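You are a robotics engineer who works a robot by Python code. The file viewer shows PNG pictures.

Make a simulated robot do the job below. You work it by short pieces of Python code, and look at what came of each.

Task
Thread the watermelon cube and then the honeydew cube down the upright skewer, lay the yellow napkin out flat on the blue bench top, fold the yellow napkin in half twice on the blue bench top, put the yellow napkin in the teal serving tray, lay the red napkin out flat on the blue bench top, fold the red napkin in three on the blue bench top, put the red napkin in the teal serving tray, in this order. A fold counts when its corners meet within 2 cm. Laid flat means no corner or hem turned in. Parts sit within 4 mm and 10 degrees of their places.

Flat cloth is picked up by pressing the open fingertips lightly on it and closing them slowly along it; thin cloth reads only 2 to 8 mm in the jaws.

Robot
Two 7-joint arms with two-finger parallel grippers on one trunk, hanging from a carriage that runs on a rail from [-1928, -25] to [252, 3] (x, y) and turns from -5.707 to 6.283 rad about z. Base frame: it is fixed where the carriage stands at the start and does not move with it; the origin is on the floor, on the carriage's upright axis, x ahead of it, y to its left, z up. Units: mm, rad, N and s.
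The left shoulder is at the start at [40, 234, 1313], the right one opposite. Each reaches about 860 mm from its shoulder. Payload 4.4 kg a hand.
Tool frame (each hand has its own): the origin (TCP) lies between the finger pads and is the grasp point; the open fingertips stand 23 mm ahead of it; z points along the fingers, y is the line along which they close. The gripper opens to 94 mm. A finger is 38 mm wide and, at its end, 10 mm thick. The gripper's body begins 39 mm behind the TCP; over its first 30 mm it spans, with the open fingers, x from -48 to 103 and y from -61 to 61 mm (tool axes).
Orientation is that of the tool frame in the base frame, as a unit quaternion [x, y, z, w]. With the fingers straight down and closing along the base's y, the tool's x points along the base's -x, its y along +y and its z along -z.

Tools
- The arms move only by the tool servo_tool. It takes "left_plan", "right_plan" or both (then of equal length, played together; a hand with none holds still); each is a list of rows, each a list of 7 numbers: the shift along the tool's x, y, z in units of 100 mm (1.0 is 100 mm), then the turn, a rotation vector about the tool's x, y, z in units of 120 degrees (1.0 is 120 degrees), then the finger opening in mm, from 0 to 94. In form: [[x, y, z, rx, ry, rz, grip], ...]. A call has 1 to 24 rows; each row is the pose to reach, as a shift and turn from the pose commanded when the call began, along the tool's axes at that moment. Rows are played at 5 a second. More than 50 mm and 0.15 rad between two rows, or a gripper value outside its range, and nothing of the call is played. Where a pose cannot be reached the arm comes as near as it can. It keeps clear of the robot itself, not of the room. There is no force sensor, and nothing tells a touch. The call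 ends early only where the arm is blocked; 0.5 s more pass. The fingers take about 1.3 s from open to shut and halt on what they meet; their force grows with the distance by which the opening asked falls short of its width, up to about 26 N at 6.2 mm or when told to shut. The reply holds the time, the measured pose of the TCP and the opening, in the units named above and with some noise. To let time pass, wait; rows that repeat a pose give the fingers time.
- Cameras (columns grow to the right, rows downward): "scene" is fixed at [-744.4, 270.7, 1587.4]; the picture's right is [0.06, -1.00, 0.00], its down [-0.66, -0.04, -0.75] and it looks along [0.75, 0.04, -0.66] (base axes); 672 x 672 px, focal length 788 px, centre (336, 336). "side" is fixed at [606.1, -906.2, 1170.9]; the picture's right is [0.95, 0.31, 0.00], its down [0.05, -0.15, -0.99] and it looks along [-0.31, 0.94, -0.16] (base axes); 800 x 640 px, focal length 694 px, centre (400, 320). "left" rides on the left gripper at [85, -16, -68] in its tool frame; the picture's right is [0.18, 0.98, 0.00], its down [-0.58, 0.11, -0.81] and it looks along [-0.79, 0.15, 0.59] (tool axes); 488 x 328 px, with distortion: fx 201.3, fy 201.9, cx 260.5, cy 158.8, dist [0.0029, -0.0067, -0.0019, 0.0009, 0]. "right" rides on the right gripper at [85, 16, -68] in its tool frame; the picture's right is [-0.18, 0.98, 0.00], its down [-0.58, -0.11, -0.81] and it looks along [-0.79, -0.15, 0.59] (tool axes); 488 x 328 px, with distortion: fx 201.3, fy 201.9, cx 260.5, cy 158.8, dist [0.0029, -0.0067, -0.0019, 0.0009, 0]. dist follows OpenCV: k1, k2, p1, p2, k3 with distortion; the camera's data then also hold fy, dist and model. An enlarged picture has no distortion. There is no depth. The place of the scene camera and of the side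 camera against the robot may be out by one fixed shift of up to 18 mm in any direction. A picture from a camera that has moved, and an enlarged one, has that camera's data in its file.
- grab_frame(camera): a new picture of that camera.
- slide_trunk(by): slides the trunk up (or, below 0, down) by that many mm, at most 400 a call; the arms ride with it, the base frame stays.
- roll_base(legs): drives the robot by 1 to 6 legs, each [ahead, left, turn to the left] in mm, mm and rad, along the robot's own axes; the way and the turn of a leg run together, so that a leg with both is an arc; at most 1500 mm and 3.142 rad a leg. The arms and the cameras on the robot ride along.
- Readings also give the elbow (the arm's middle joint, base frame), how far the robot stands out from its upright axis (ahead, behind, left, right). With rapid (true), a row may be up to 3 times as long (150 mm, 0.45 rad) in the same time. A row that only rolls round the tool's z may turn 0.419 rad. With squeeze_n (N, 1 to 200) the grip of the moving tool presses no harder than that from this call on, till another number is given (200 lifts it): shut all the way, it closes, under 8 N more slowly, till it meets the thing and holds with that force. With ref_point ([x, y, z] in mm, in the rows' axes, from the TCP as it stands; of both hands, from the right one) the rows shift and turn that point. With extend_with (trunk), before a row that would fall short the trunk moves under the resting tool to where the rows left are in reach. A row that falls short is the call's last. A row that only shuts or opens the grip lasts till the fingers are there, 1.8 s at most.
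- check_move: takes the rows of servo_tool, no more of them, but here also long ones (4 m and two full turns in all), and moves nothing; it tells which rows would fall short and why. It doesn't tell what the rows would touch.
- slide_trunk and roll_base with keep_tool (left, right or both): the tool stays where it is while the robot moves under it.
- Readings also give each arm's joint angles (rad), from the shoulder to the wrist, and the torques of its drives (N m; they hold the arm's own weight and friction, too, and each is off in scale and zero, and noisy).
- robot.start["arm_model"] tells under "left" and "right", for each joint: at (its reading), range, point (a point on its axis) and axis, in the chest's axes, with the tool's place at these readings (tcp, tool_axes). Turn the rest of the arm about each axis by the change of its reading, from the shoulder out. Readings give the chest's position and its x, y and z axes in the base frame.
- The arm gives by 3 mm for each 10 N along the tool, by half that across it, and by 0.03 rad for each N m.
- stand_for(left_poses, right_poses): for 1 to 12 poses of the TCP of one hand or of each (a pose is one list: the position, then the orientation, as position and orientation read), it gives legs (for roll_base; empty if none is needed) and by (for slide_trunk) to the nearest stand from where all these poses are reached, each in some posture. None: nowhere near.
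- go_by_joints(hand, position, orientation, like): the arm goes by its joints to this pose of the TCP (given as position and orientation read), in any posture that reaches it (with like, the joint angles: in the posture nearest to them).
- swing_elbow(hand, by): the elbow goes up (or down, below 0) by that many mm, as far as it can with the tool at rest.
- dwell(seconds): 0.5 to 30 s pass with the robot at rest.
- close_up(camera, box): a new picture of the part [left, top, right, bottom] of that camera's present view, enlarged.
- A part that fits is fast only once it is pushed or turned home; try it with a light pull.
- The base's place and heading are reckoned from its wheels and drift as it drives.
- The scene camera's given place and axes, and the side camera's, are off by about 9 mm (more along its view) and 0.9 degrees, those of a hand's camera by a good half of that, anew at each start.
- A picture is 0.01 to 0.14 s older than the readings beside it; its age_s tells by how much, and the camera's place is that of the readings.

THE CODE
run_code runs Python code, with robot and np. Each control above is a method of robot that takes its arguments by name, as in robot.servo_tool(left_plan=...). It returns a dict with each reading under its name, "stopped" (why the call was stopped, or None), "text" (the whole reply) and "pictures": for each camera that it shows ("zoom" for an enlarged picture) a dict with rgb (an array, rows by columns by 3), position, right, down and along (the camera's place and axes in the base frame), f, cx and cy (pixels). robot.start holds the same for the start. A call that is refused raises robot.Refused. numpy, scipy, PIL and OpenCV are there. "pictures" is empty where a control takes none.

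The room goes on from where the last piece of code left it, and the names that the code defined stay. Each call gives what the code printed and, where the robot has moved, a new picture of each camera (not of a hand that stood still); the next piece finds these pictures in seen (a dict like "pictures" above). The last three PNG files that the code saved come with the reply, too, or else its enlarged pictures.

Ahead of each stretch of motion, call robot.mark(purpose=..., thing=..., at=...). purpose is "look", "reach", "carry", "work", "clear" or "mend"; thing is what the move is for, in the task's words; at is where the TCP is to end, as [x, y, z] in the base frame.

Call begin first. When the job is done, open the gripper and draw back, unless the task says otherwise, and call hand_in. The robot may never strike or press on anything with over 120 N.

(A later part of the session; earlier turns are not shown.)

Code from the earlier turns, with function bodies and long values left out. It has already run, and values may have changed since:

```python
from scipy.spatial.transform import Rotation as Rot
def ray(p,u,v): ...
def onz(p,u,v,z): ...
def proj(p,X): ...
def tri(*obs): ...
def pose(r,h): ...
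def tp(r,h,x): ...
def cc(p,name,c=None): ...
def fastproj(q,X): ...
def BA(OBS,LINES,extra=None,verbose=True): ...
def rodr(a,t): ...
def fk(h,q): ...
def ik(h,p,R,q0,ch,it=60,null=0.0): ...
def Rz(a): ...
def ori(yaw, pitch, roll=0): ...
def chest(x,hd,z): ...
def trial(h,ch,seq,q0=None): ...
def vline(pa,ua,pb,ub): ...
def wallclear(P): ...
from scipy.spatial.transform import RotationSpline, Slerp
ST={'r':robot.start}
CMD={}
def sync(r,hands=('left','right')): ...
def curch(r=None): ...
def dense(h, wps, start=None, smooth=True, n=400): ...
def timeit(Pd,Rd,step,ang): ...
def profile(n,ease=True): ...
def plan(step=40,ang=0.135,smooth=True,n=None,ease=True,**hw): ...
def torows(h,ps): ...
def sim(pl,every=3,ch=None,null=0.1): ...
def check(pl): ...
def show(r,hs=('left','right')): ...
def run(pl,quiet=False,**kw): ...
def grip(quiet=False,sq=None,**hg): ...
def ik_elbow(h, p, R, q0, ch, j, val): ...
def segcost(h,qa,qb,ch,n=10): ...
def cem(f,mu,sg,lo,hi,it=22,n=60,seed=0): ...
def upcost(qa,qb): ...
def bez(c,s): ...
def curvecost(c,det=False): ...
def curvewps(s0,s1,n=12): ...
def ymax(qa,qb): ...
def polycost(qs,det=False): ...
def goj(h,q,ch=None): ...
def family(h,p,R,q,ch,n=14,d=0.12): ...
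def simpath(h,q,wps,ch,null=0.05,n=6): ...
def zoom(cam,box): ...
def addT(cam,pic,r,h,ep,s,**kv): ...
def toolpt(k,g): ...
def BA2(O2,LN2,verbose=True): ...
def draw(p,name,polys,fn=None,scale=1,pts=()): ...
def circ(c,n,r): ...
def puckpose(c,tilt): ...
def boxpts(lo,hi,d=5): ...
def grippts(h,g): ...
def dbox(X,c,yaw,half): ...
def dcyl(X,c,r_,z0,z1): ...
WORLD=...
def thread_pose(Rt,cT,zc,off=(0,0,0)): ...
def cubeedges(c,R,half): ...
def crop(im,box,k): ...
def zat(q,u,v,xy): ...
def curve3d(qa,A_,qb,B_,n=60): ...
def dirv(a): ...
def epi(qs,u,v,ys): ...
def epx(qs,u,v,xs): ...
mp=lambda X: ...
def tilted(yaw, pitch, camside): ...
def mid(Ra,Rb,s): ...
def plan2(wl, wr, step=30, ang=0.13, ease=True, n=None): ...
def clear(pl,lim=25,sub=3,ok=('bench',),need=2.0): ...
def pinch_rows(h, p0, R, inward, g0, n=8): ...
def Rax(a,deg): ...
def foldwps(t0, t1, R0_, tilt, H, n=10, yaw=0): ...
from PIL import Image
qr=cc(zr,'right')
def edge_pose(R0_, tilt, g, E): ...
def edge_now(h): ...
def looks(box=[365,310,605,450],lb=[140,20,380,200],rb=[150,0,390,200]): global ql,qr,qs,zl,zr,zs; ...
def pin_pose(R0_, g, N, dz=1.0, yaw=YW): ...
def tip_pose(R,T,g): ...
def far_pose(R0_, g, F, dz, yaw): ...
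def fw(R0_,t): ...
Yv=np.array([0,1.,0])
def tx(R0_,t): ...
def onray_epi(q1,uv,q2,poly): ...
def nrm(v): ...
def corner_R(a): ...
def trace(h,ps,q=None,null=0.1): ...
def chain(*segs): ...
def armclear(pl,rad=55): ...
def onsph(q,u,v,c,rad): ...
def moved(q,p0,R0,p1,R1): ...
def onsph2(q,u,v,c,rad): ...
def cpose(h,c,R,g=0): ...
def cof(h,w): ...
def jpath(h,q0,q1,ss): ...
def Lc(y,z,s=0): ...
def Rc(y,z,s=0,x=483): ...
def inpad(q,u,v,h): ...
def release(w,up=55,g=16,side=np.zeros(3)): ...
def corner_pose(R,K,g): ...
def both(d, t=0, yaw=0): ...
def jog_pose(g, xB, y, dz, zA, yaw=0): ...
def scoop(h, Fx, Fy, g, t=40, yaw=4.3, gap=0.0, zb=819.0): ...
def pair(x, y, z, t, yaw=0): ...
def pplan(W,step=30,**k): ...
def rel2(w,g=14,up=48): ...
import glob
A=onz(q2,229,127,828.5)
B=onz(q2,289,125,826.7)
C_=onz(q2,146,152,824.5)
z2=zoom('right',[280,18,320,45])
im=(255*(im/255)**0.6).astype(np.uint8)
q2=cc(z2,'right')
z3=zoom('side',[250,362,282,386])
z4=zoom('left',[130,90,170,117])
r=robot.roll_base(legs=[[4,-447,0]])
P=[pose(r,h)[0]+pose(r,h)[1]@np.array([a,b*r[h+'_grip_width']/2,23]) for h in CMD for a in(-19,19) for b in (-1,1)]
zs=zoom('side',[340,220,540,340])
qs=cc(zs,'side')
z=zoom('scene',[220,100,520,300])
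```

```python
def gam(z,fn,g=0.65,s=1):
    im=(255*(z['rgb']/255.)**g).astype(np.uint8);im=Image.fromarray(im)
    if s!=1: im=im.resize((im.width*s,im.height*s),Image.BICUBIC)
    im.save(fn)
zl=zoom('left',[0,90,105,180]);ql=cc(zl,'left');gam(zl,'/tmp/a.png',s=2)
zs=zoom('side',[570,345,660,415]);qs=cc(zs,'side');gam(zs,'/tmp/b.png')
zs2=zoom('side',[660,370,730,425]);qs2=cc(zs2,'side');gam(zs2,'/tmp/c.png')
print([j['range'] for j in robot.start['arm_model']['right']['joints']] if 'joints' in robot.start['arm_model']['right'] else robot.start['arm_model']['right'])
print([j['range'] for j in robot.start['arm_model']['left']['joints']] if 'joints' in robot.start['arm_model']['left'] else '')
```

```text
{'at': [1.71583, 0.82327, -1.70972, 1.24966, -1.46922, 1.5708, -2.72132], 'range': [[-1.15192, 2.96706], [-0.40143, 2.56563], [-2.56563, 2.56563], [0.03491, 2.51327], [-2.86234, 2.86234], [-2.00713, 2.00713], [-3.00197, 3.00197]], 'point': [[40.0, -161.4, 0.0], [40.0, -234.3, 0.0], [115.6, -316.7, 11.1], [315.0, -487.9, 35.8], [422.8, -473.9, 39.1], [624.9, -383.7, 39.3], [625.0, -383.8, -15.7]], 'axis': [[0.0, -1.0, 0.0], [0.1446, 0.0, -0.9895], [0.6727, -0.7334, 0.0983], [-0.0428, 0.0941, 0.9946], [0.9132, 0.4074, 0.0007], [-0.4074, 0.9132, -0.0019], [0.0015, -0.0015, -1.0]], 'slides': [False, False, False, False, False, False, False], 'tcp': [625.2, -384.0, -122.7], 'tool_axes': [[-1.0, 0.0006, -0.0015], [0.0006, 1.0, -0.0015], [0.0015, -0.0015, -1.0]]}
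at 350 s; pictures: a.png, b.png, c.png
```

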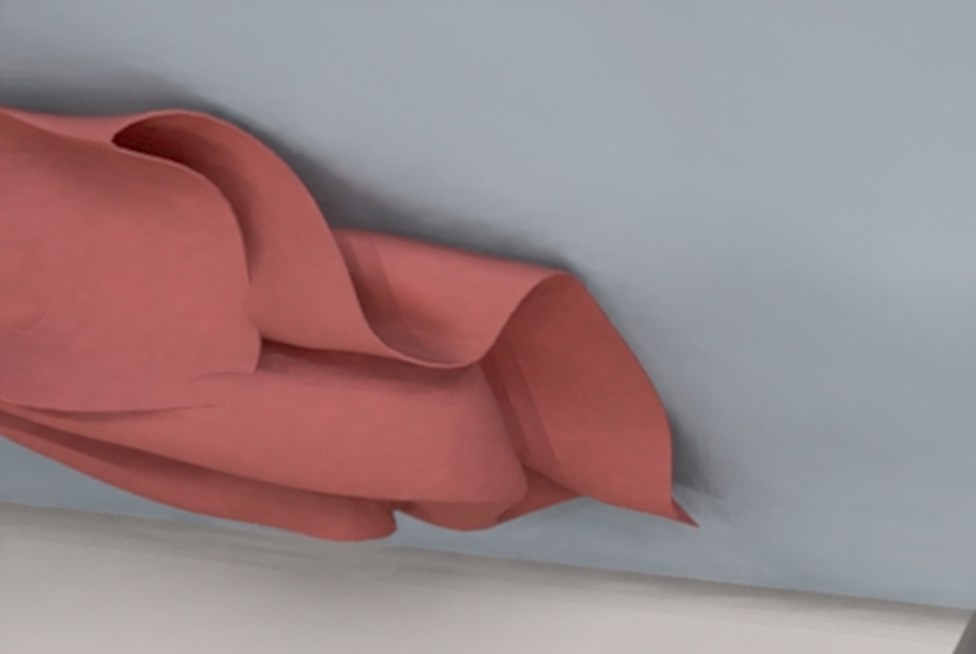

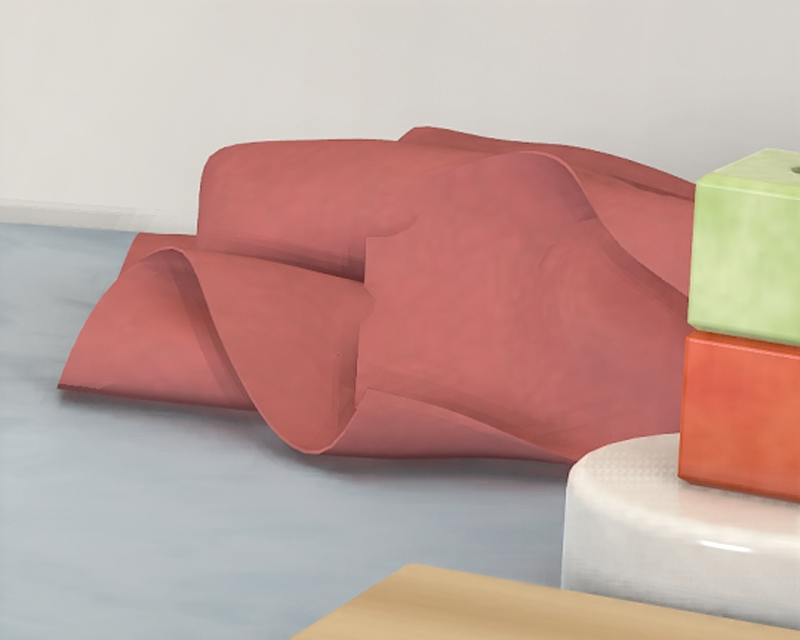

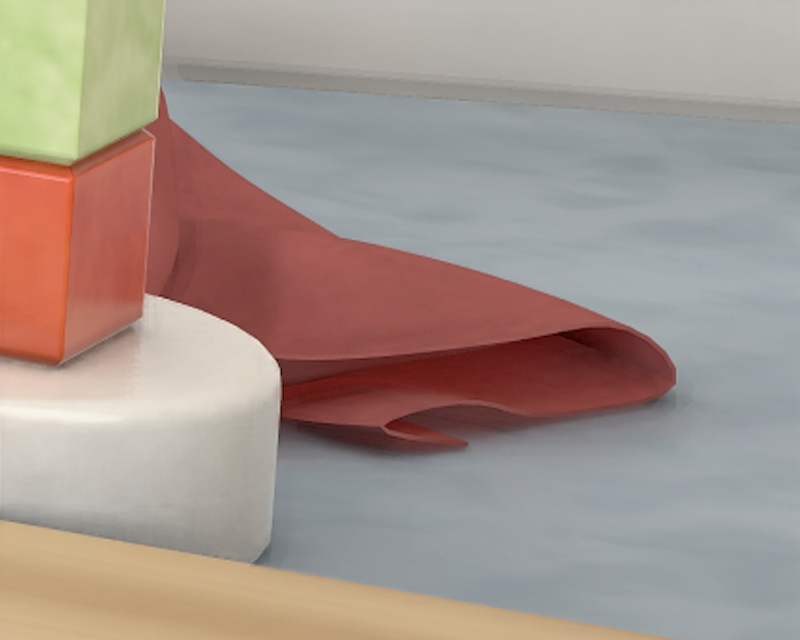

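```python
def T2(a,b): return tri((qs,*a),(ql,(b[0]+.5)/2-.5,(b[1]+.5)/2-.5))
for n,a,b in [('c2',(365,237),(255,372)),('c2+',(372,296),(243,305)),('hairpin',(368,390),(115,140)),('low',(312,453),(215,115)),('top',(178,248),(455,367)),('bend',(58,387),(565,275))]:
    print(n,T2(a,b))
print(fastproj(ql,np.array([514,529,835.]))*2,fastproj(qs,np.array([514,529,835.])))
```

```text
c2 (array([574.6, 435.2, 857.2]), array([1.3, 1.3]))
c2+ (array([576.7, 422.4, 846.6]), array([0.5, 0.5]))
hairpin (array([578.2, 374.4, 838.5]), array([0.8, 0.8]))
low (array([568.1, 376. , 824.2]), array([1.3, 1.3]))
top (array([535.4, 433.9, 850.1]), array([0.7, 0.7]))
bend (array([514. , 417.8, 823.6]), array([2., 2.]))
[726.8 530.9] [105.8 216.4]
at 350 s; pictures: none, as the robot has not moved
```

```python
Rr0=Rax(Yv,-30)@ori(90,90)
pl=plan(step=40,ang=0.14,left=[([190,190,1032],ori(220,90),34),([190,240,1032],ori(165,90),28)],
        right=[([410,410,1000],Rax(Yv,-12)@ori(88,90),34),([500,452,945],Rr0,28)])
clear(pl);armclear(pl)
robot.mark(purpose='reach',thing='red napkin',at=[572,425,870])
run(pl)
zr=zoom('right',[240,0,440,134]);qr=cc(zr,'right');gam(zr,'/tmp/a.png',s=2)
zc=zoom('scene',[220,110,345,210]);qc=cc(zc,'scene');gam(zc,'/tmp/b.png')
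```

```text
left clearances {}
right clearances {}
left margin 0.04 err 0.0 dq 0.15 end [ 1.37  0.29 -2.16  2.33  0.97 -1.27  0.38] forearm {}
right margin 0.44 err 0.0 dq 0.04 end [ 1.2   0.6  -1.97  1.66  0.98 -1.52 -1.85] forearm {}
left [ 191.   240.3 1032.4] dev [1.  0.3 0.4] 0.004 grip 27.7 q [ 1.52  0.17 -2.3   2.33  0.98 -1.1   0.5 ] elb [-31.2, 415.0, 1357.7]
right [501.8 450.1 945.5] dev [ 1.8 -1.9  0.5] 0.006 grip 28.7 q [ 1.24  0.59 -2.04  1.67  1.01 -1.49 -1.83] elb [663.0, 345.9, 1278.4]
t 353.7 chest [241.2, 2.6, 1396.9] stopped None
at 354 s; pictures: scene, right, left, side, a.png, b.png
```

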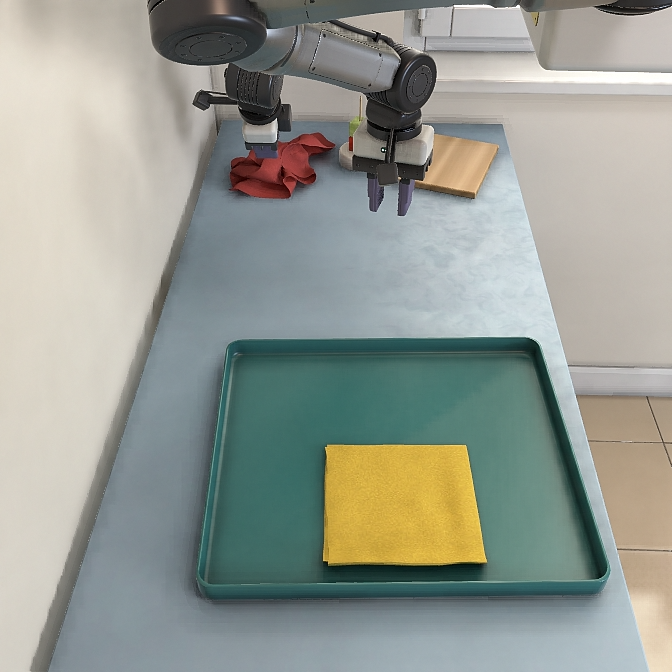

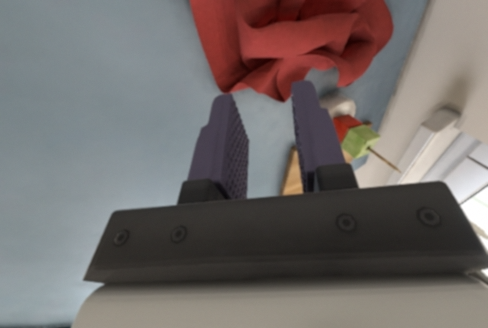

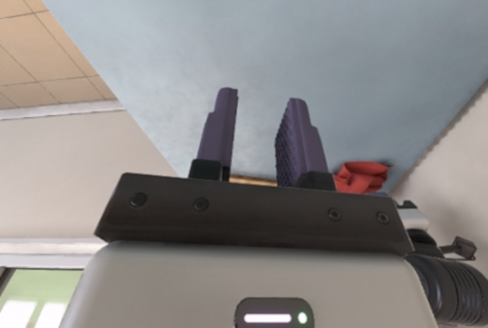

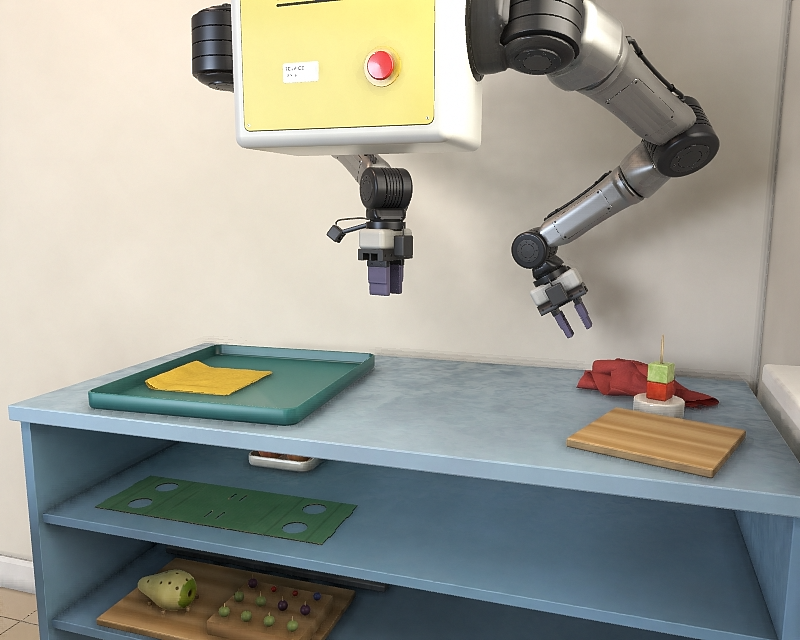

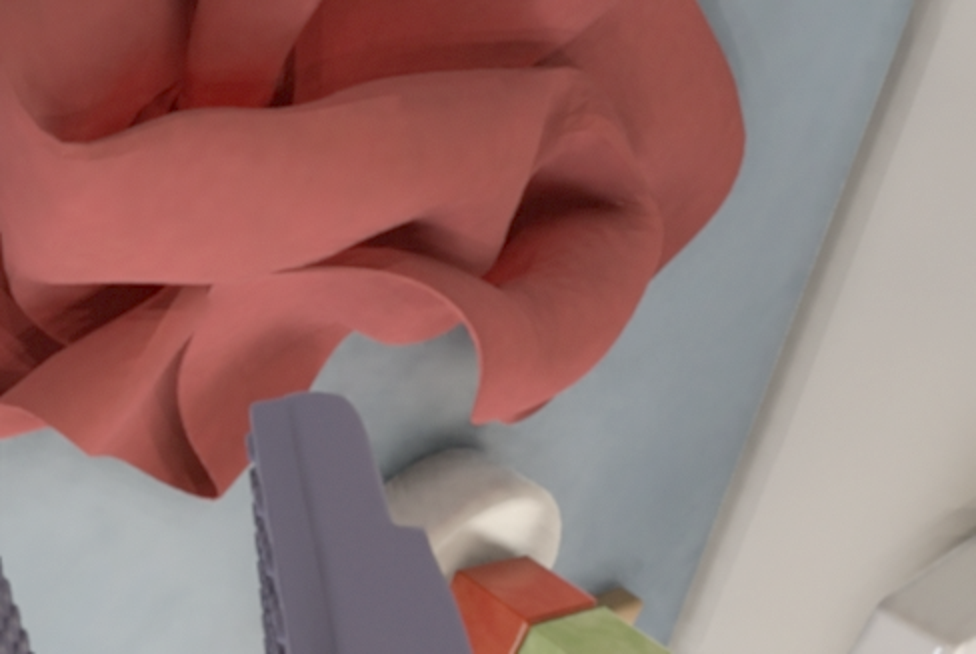

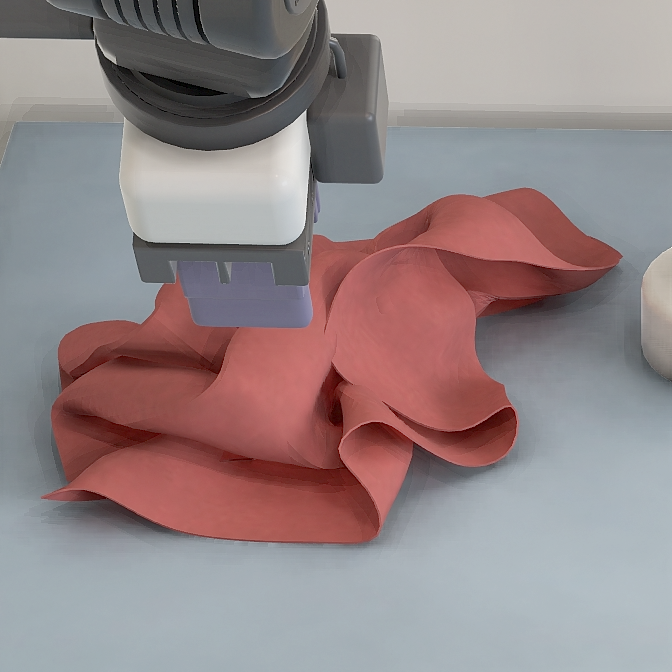

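```python
def con(z,fn,s=1):
    a=z['rgb'].astype(float);l=a[...,0];lo,hi=np.percentile(l,1),np.percentile(l,99)
    im=np.clip((a-lo*.6)/(hi-lo*.6),0,1)**0.8*255;im=Image.fromarray(im.astype(np.uint8))
    if s!=1: im=im.resize((im.width*s,im.height*s),Image.BICUBIC)
    im.save(fn)
zr=zoom('right',[245,40,345,107]);qr=cc(zr,'right');con(zr,'/tmp/a.png',s=2)
zc=zoom('scene',[268,145,322,199]);qc=cc(zc,'scene');con(zc,'/tmp/b.png')
zl=zoom('left',[328,150,398,197]);ql=cc(zl,'left');con(zl,'/tmp/c.png',s=2)
c2=np.array([574.6,435.2,857.2]);print(fastproj(qr,c2)*2,fastproj(qc,c2),fastproj(ql,c2)*2)
```

```text
[420.2 149.4] [168.  236.9] [305.6 502.9]
at 354 s; pictures: a.png, b.png, c.png
```

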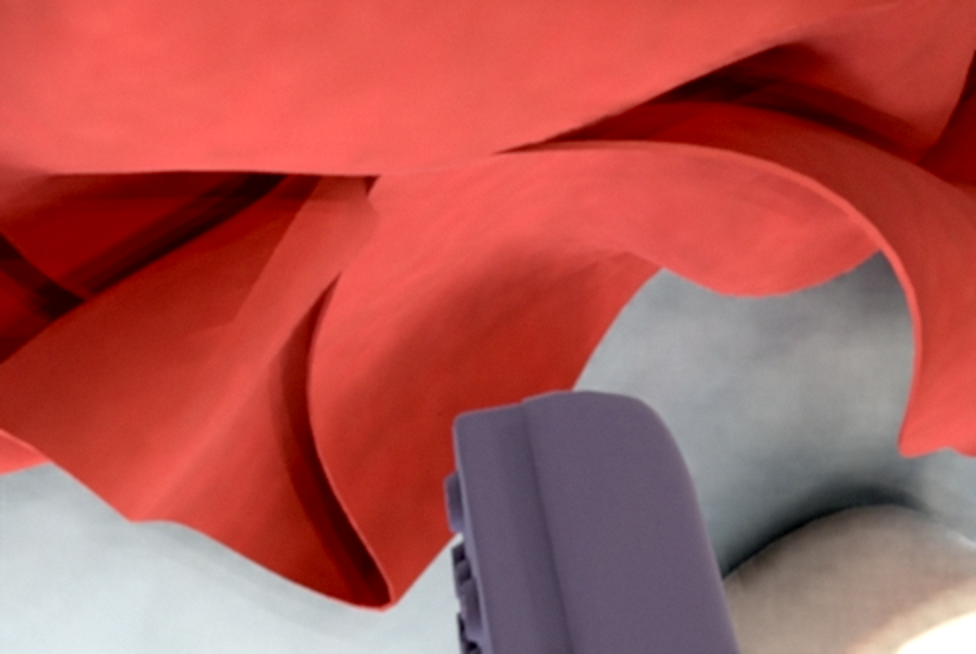

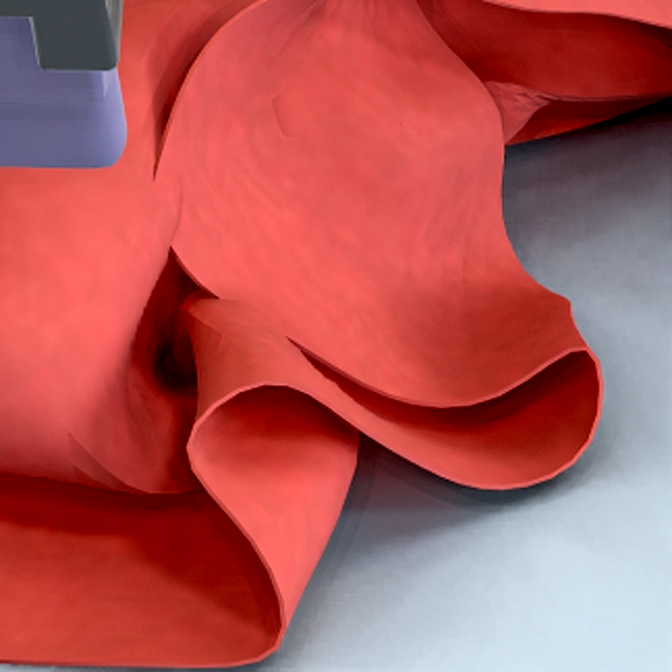

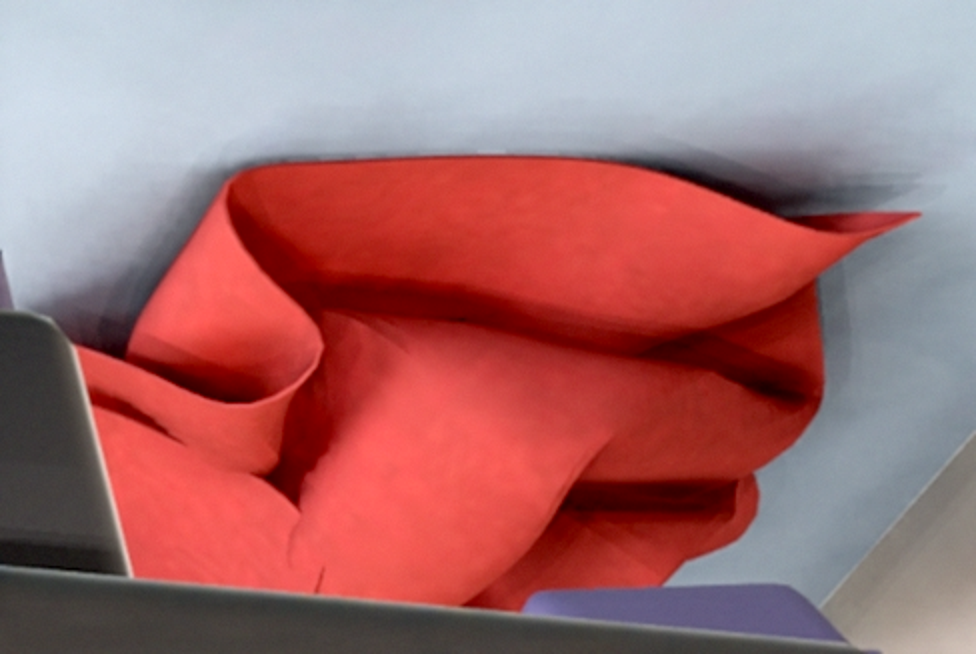

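```python
def h2(p): return ((p[0]+.5)/2-.5,(p[1]+.5)/2-.5)
print('c2',tri((qr,*h2((378,177))),(qc,172,245),(ql,*h2((302,512))),(qs,365,237)))
print('held hem')
HH=curve3d(qc,[(172,245),(190,278),(220,298),(290,338),(340,375),(400,402),(460,407),(520,385),(585,350)],qr,[h2(p) for p in [(378,177),(368,196),(370,225),(342,272),(318,320),(308,380),(318,450),(345,520),(393,600)]])
print('side hem')
SH=curve3d(qc,[(180,205),(160,170),(172,110),(200,45),(250,2)],qr,[h2(p) for p in [(378,177),(440,165),(500,152),(600,148),(700,152),(780,175),(850,215),(900,280)]])
print('side hem by side')
curve3d(qs,[(365,237),(395,235),(420,215),(470,172),(535,152),(575,175),(600,220)],qr,[h2(p) for p in [(378,177),(440,165),(500,152),(600,148),(700,152),(780,175),(850,215),(900,280),(918,350)]])
zc2=zoom('scene',[222,165,282,210]);qc2=cc(zc2,'scene');con(zc2,'/tmp/a.png')
zr2=zoom('right',[170,0,310,105]);qr2=cc(zr2,'right');con(zr2,'/tmp/b.png',s=2)
```

```text
c2 (array([573., 434., 857.]), array([2.6, 0.5, 2.5, 1.4]))
held hem
(172, 245) [184.3 106.4] [566.8 433.7 860.2] 0.0
(190, 278) [188.8  88.2] [572.9 431.7 851.7] 0.4
(220, 298) [188.8  88.2] [576.6 428.  846.1] 0.1
(290, 338) [183.8 113.9] [580.1 418.1 837.5] 0.0
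(340, 375) [169.9 137.4] [579.7 410.7 831.6] 0.0
(400, 402) [155.2 181.1] [575.7 401.2 829.5] 0.0
(460, 407) [157.5 215.7] [575.4 392.1 829. ] 0.0
(520, 385) [170.8 256.1] [575.4 382.9 832.9] 0.1
(585, 350) [194.2 296.4] [577.4 373.1 838.1] 0.0
side hem
(180, 205) [240.9  77.7] [579.2 433.7 860.1] 0.0
(160, 170) [260.   75.3] [579.  436.3 866.1] 0.2
(172, 110) [313.1  74.3] [586.4 435.2 871.8] 0.1
(200, 45) [379.6  84.3] [595.9 431.5 877.8] 0.1
(250, 2) [422.6 106. ] [604.2 424.8 880.5] 0.2
side hem by side
(365, 237) [204.8  85.1] [574.  433.3 856.3] 0.1
(395, 235) [236.8  78.6] [580.2 432.3 857.5] 0.1
(420, 215) [274.6  74.8] [585.1 432.5 862.2] 0.0
(470, 172) [356.   77.6] [594.9 431.3 872.7] 0.2
(535, 152) [435.2 120.9] [607.6 420.4 880.3] 0.1
(575, 175) [454.7 158.9] [615.8 408.2 878.5] 0.0
(600, 220) [441.9 129.5] [621.1 408.4 869.3] 0.0
at 354 s; pictures: a.png, b.png
```

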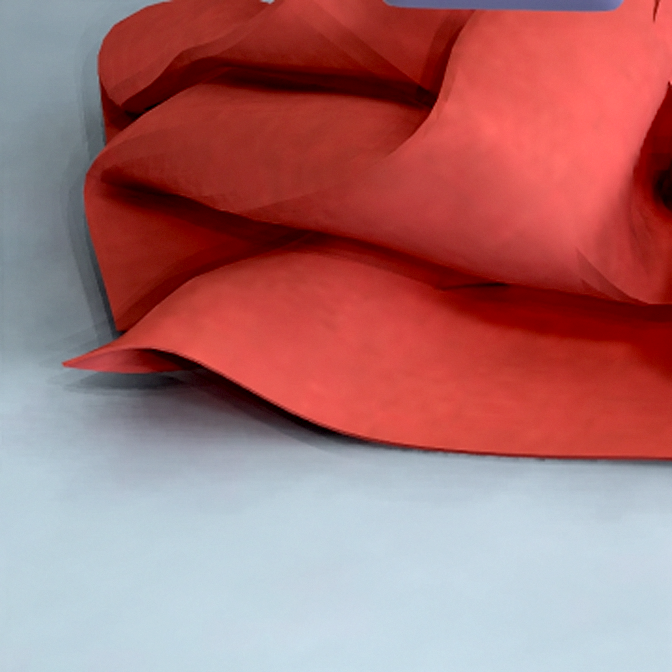

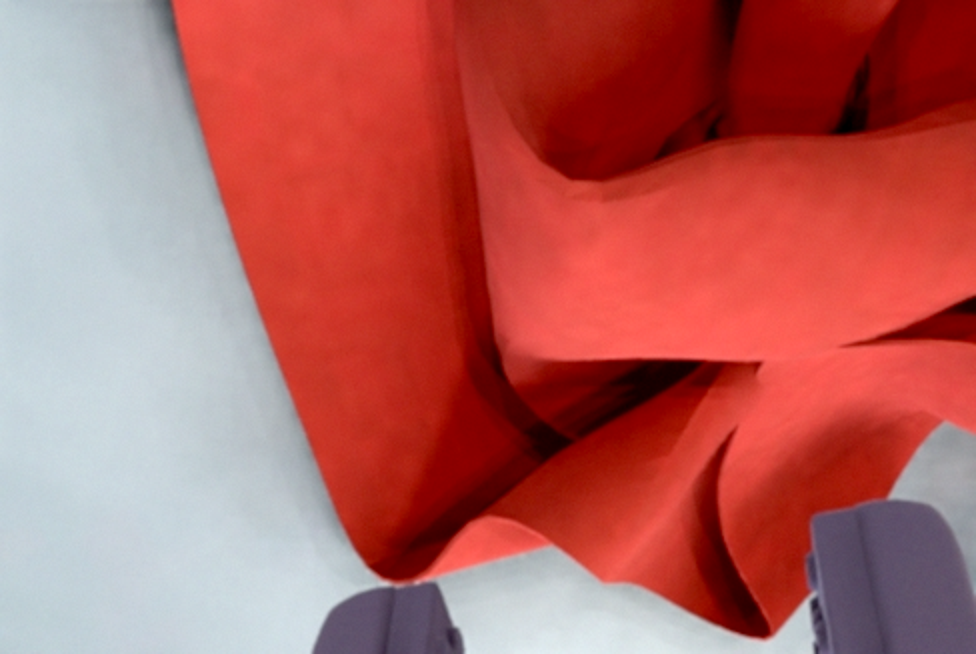

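```python
print('c1',tri((qc2,62,363),(ql,*h2((920,213)))))
H1=curve3d(qc2,[(100,351),(150,348),(200,365),(250,393),(300,420),(400,445),(600,457)],ql,[h2(p) for p in [(920,213),(885,226),(855,233),(820,229),(780,215),(740,196),(700,180),(650,165),(600,158),(500,155),(400,157),(300,162)]])
print('lower hem');curve3d(qc2,[(120,372),(185,371)],ql,[h2(p) for p in [(920,213),(860,213),(790,215)]])
print('crest');curve3d(qc2,[(140,318),(200,275),(260,252)],ql,[h2(p) for p in [(860,240),(820,272),(780,300),(720,325),(680,338),(640,355)]])
c2=np.array([574,433.5,857.])
zt=nrm(np.array([.52,-.45,-.725]));n_=np.array([-.48,-.72,.49]);yf=nrm(n_-zt*(n_@zt));xt=np.cross(yf,zt)
R2=np.stack([xt,np.cross(zt,xt),zt],1);print(R2,yf)
def g2(depth,rear,g,lat=16): return c2+zt*(depth-23)+xt*lat+yf*(rear+g/2),R2,g
for X in list(HH[2:6])+list(SH[2:]): print(np.round([(X-c2)@v for v in(xt,yf,zt)],1))
pre=g2(-22,-5,24)
pl=plan(step=30,ang=0.14,right=[([535,452,925],mid(CMD['right'][1],R2,0.7) if 0 else Slerp([0,1],Rot.from_matrix([CMD['right'][1],R2]))(0.75).as_matrix(),24),pre])
print(len(pl['right']));clear(pl);armclear(pl);check(pl)
```

```text
c1 (array([525.3, 531.7, 830. ]), array([1.3, 1.3]))
(100, 351) [402.6 111.7] [556.7 531.6 812.4] 0.1
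(150, 348) [402.6 111.7] [536.5 519.  825.3] 0.2
(200, 365) [382.5 103.8] [530.4 509.8 825.7] 0.1
(250, 393) [357.9  93. ] [527.3 501.3 822.7] 0.2
(300, 420) [327.2  83. ] [529.6 493.7 816.3] 0.2
(400, 445) [262.9  77.6] [542.6 479.4 804. ] 0.1
(600, 457) [160.5  80.2] [551.6 447.  797.1] 0.0
lower hem
(120, 372) [394.8 107.2] [553.9 528.  811.1] 1.0
(185, 371) [394.8 107.2] [527.6 511.8 827.7] 1.3
crest
(140, 318) [426.4 122.4] [524.7 517.9 837.8] 0.1
(200, 275) [397.7 144.2] [528.8 508.1 843.6] 0.0
(260, 252) [373.2 156.6] [527.1 497.5 849.1] 0.0
[[ 0.8 -0.3  0.5]
 [-0.1 -0.9 -0.5]
 [ 0.6  0.3 -0.7]] [-0.3 -0.9  0.3]
[-4.2  0.7 11.8]
[-5.8  5.7 24.2]
[-9.1 10.7 31.7]
[-12.5  19.8  35.3]
[18.7 -1.4 -5.1]
[30.2  0.4 -2.8]
[38.9  4.2  2.6]
14
right clearances {'wally': (23.4, 14)}
right margin 0.28 err 0.0 dq 0.12 end [ 1.05  0.54 -1.85  1.22  1.26 -1.69 -0.47] forearm {'wally': (27, 13)}
every row is in reach
at 354 s; pictures: scene, side
```

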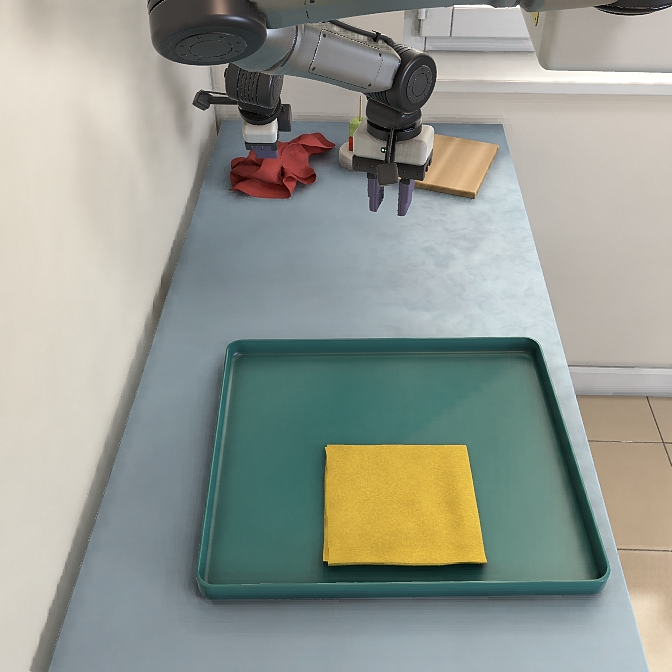

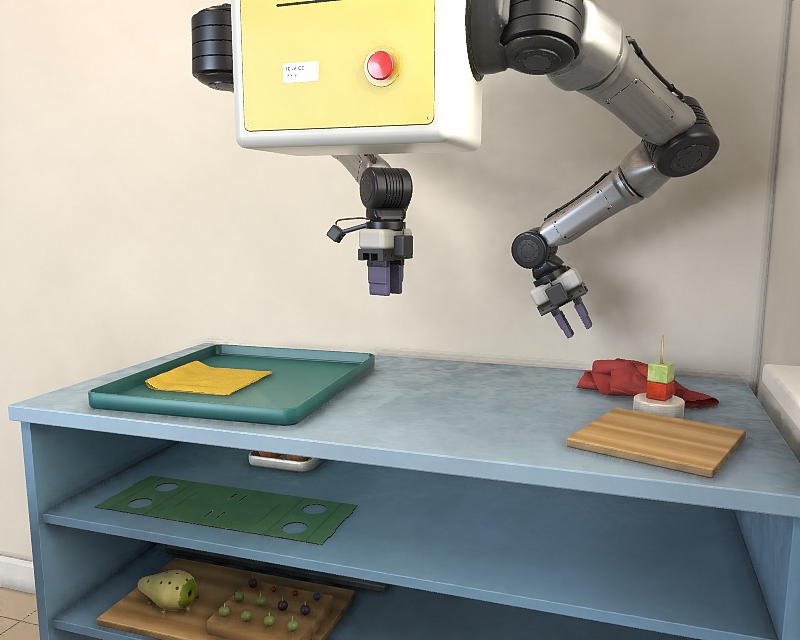

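```python
run(pl)
zr=zoom('right',[190,30,340,131]);qr=cc(zr,'right');con(zr,'/tmp/a.png',s=2)
zs=zoom('side',[565,325,665,405]);qs=cc(zs,'side');gam(zs,'/tmp/b.png')
print([np.round(fastproj(qr,X)*2) for X in [c2]+list(SH[2:])+list(HH[2:4])])
```

```text
right [565.1 447.2 903. ] dev [4.5 1.2 1.3] 0.005 grip 23.4 q [ 1.02  0.56 -1.78  1.23  1.21 -1.72 -0.48] elb [651.0, 319.1, 1220.4]
t 357.0 chest [241.0, 3.1, 1397.6] stopped None
[array([474., 554.]), array([425., 446.]), array([417., 322.]), array([440., 188.]), array([485., 512.]), array([526., 449.])]
at 357 s; pictures: scene, right, side, a.png, b.png
```

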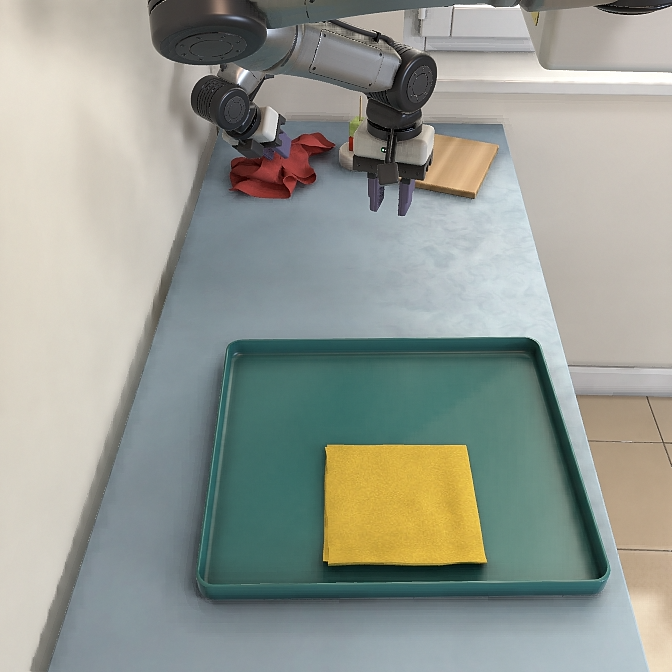

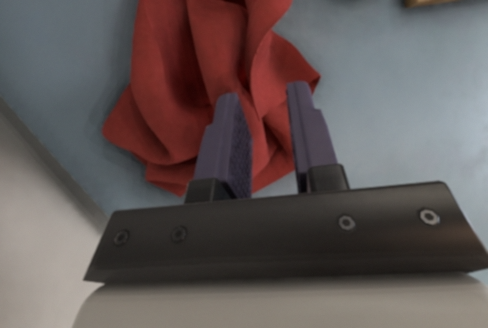

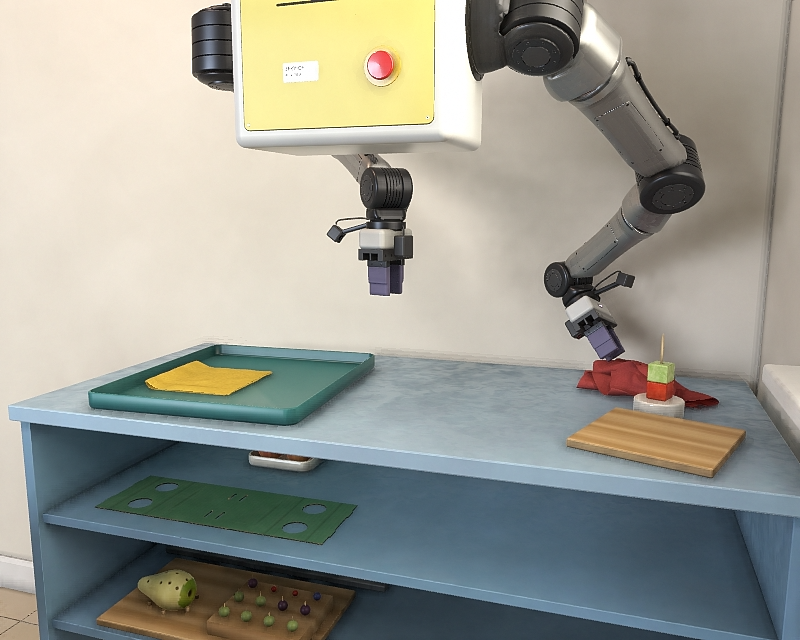

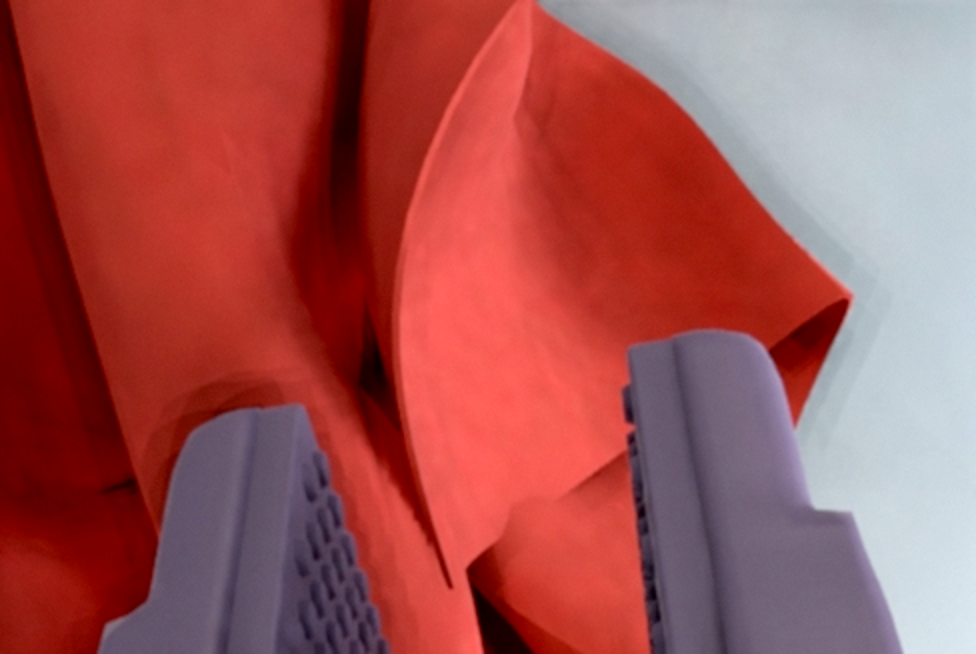

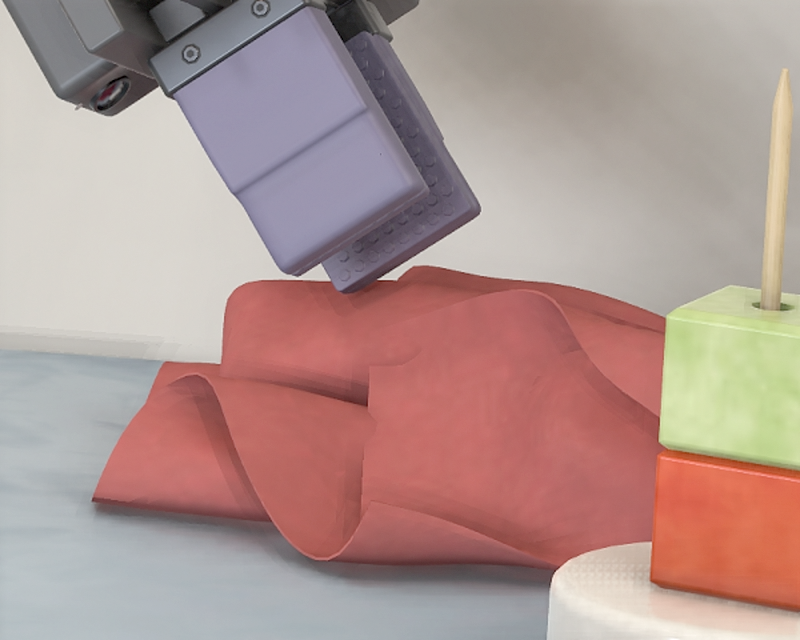

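```python
dv=pose(ST['r'],'right')[0]-CMD['right'][0]
def g2(depth,rear,g,lat=15): return c2+zt*(depth-23)+xt*lat+yf*(rear+g/2)-dv,R2,g
pl={'right':[g2(-15,-7,24),g2(-5,-7,24),g2(4,-6.5,24),g2(11,-5,24),g2(15,-4,24)]}
clear(pl);run(pl)
zr=zoom('right',[190,30,340,131]);qr=cc(zr,'right');con(zr,'/tmp/a.png',s=2)
zs=zoom('side',[565,325,665,405]);qs=cc(zs,'side');gam(zs,'/tmp/b.png')
zc=zoom('scene',[228,125,328,205]);qc=cc(zc,'scene');gam(zc,'/tmp/c.png')
```

```text
right clearances {'wally': (24.2, 1), 'bench': (19.1, 5)}
right [575.8 425.9 873. ] dev [ 1.6 -1.4 -0.2] 0.005 grip 23.4 q [ 0.96  0.57 -1.79  1.21  1.18 -1.66 -0.48] elb [652.7, 308.4, 1203.0]
t 358.4 chest [240.9, 3.1, 1397.6] stopped None
at 358 s; pictures: scene, right, side, a.png, b.png, c.png
```

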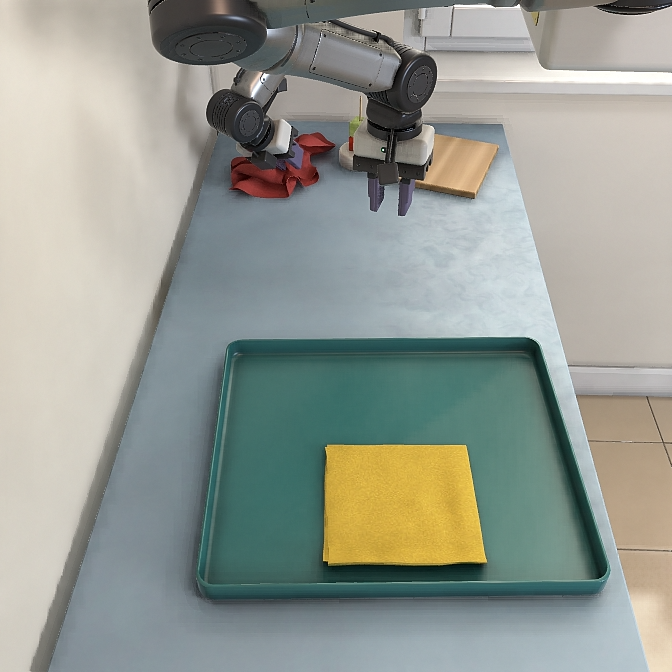

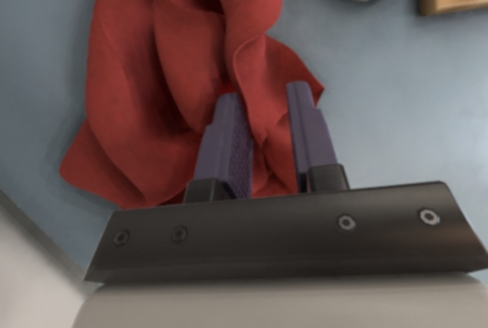

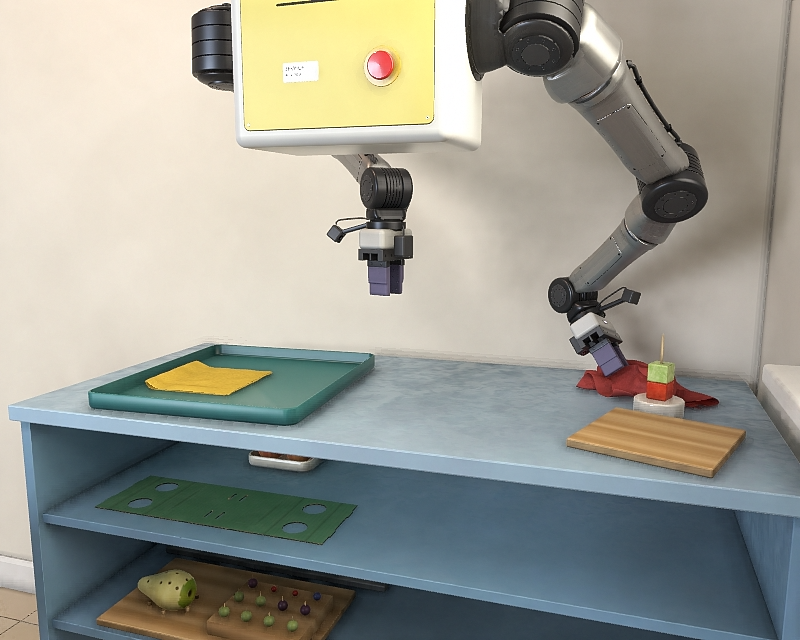

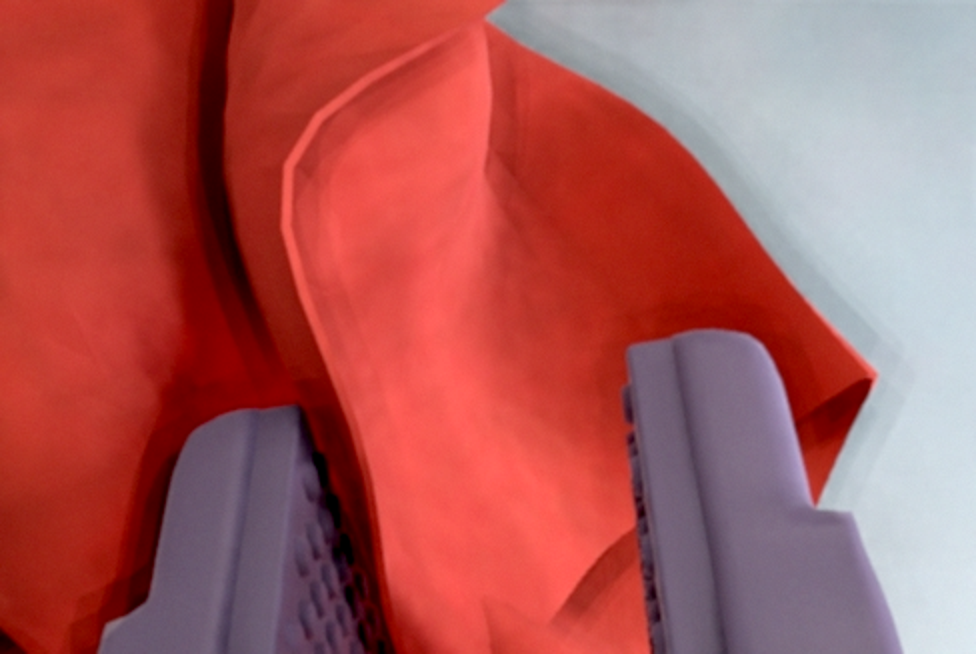

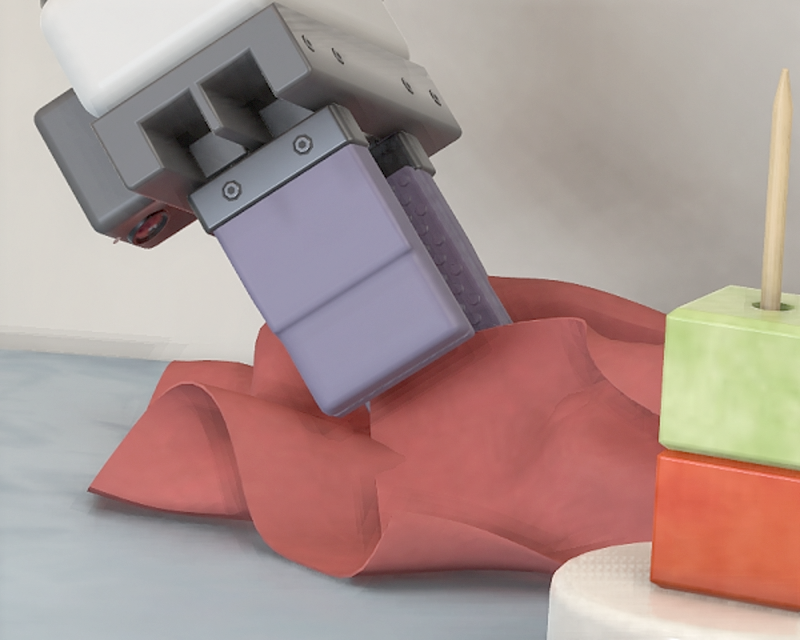

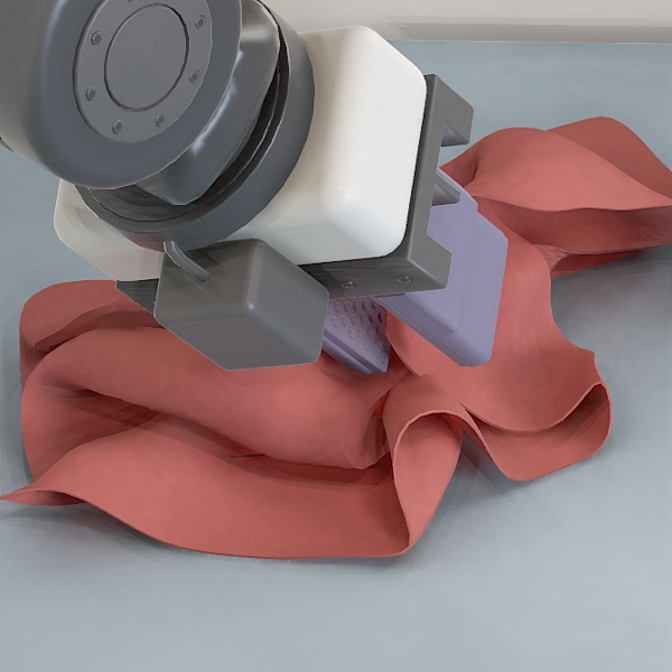

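```python
zr=zoom('right',[200,80,340,205]);qr=cc(zr,'right');con(zr,'/tmp/a.png',s=2)
zc=zoom('scene',[270,155,310,195]);qc=cc(zc,'scene');con(zc,'/tmp/b.png')
p,R=pose(ST['r'],'right')
for a in(-19,19):
    for s in(-1,1):
        X=p+R@np.array([a,s*12.6,23]);print(a,s,fastproj(qr,X)*2,fastproj(qc,X),fastproj(qs,X))
```

```text
-19 -1 [393.1 298.1] [264.1 275.6] [378.2 434.8]
-19 1 [593.2 269.7] [445.4 260.1] [337.4 422.6]
19 -1 [305.9  39. ] [310.6 -25.8] [515.1 351.2]
19 1 [562.7  -7.5] [491.5 -43.8] [475.8 337.5]
at 358 s; pictures: a.png, b.png
```

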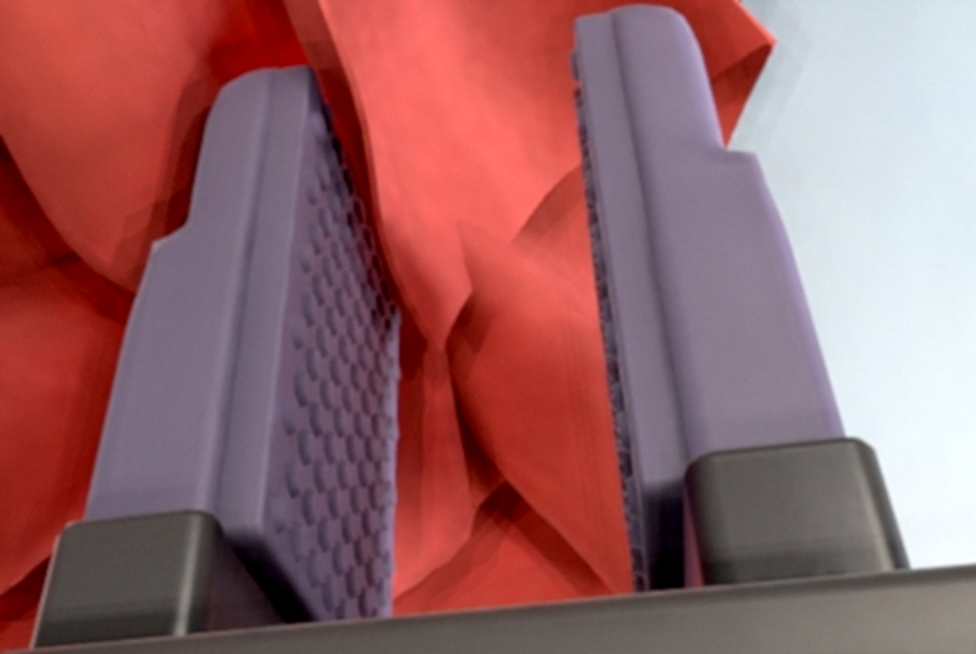

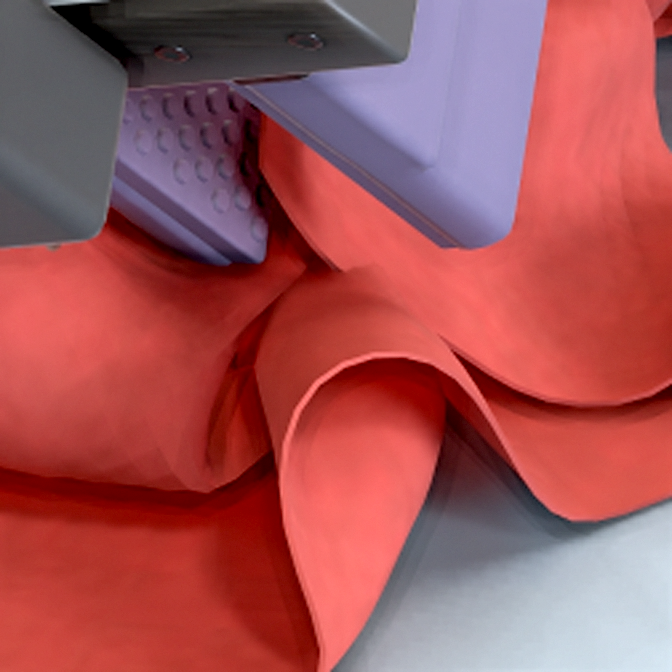

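```python
def intool(h,X):
    p,R=pose(ST['r'],h);v=R.T@(np.array(X)-p);return np.round([v[0],v[1],23-v[2]],1)   # x, y, depth behind the tips
X,e=tri((qr,*h2((436,347))),(qc,260,170));print(X,e,intool('right',X))
X,e=tri((qr,*h2((470,293))),(qc,335,268));print(X,e,intool('right',X))
for X in curve3d(qs,[(480,330),(520,322),(585,320)],qr,[h2(p) for p in [(436,347),(400,290),(378,210),(366,130),(345,60),(322,0)]]): print(intool('right',X))
```

```text
[572.6 428.3 857.2] [0.3 0.3] [-12.5  -5.7  14.3]
[573.5 420.1 844.1] [0.3 0.3] [-19.1  -2.6   0.6]
(480, 330) [179.2  52.8] [598.9 424.4 868.8] 0.0
(520, 322) [163.    5.6] [607.6 423.1 871.7] 0.1
(585, 320) [160.8  -0.2] [615.2 423.1 872.5] 6.8
[15.6 -7.9  7.3]
[24.3 -8.9  4.3]
[ 30.7 -11.3   0.8]
at 358 s; pictures: none, as the robot has not moved
```

```python
pl={'right':[g2(16,-3,18),g2(16.5,-2,12),g2(16.5,-1,6),g2(16.5,0,0),g2(16.5,0,0)]}
run(pl)
zr=zoom('right',[200,40,340,165]);qr=cc(zr,'right');con(zr,'/tmp/a.png',s=2)
zc=zoom('scene',[260,145,320,205]);qc=cc(zc,'scene');con(zc,'/tmp/b.png')
```

```text
right [579.9 431.8 870.7] dev [ 2.1 -1.9  1. ] 0.002 grip 2.2 q [ 0.96  0.56 -1.79  1.17  1.18 -1.65 -0.51] elb [650.1, 310.0, 1201.8]
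t 359.5 chest [241.0, 3.1, 1397.6] stopped None
at 359 s; pictures: scene, right, side, a.png, b.png
```

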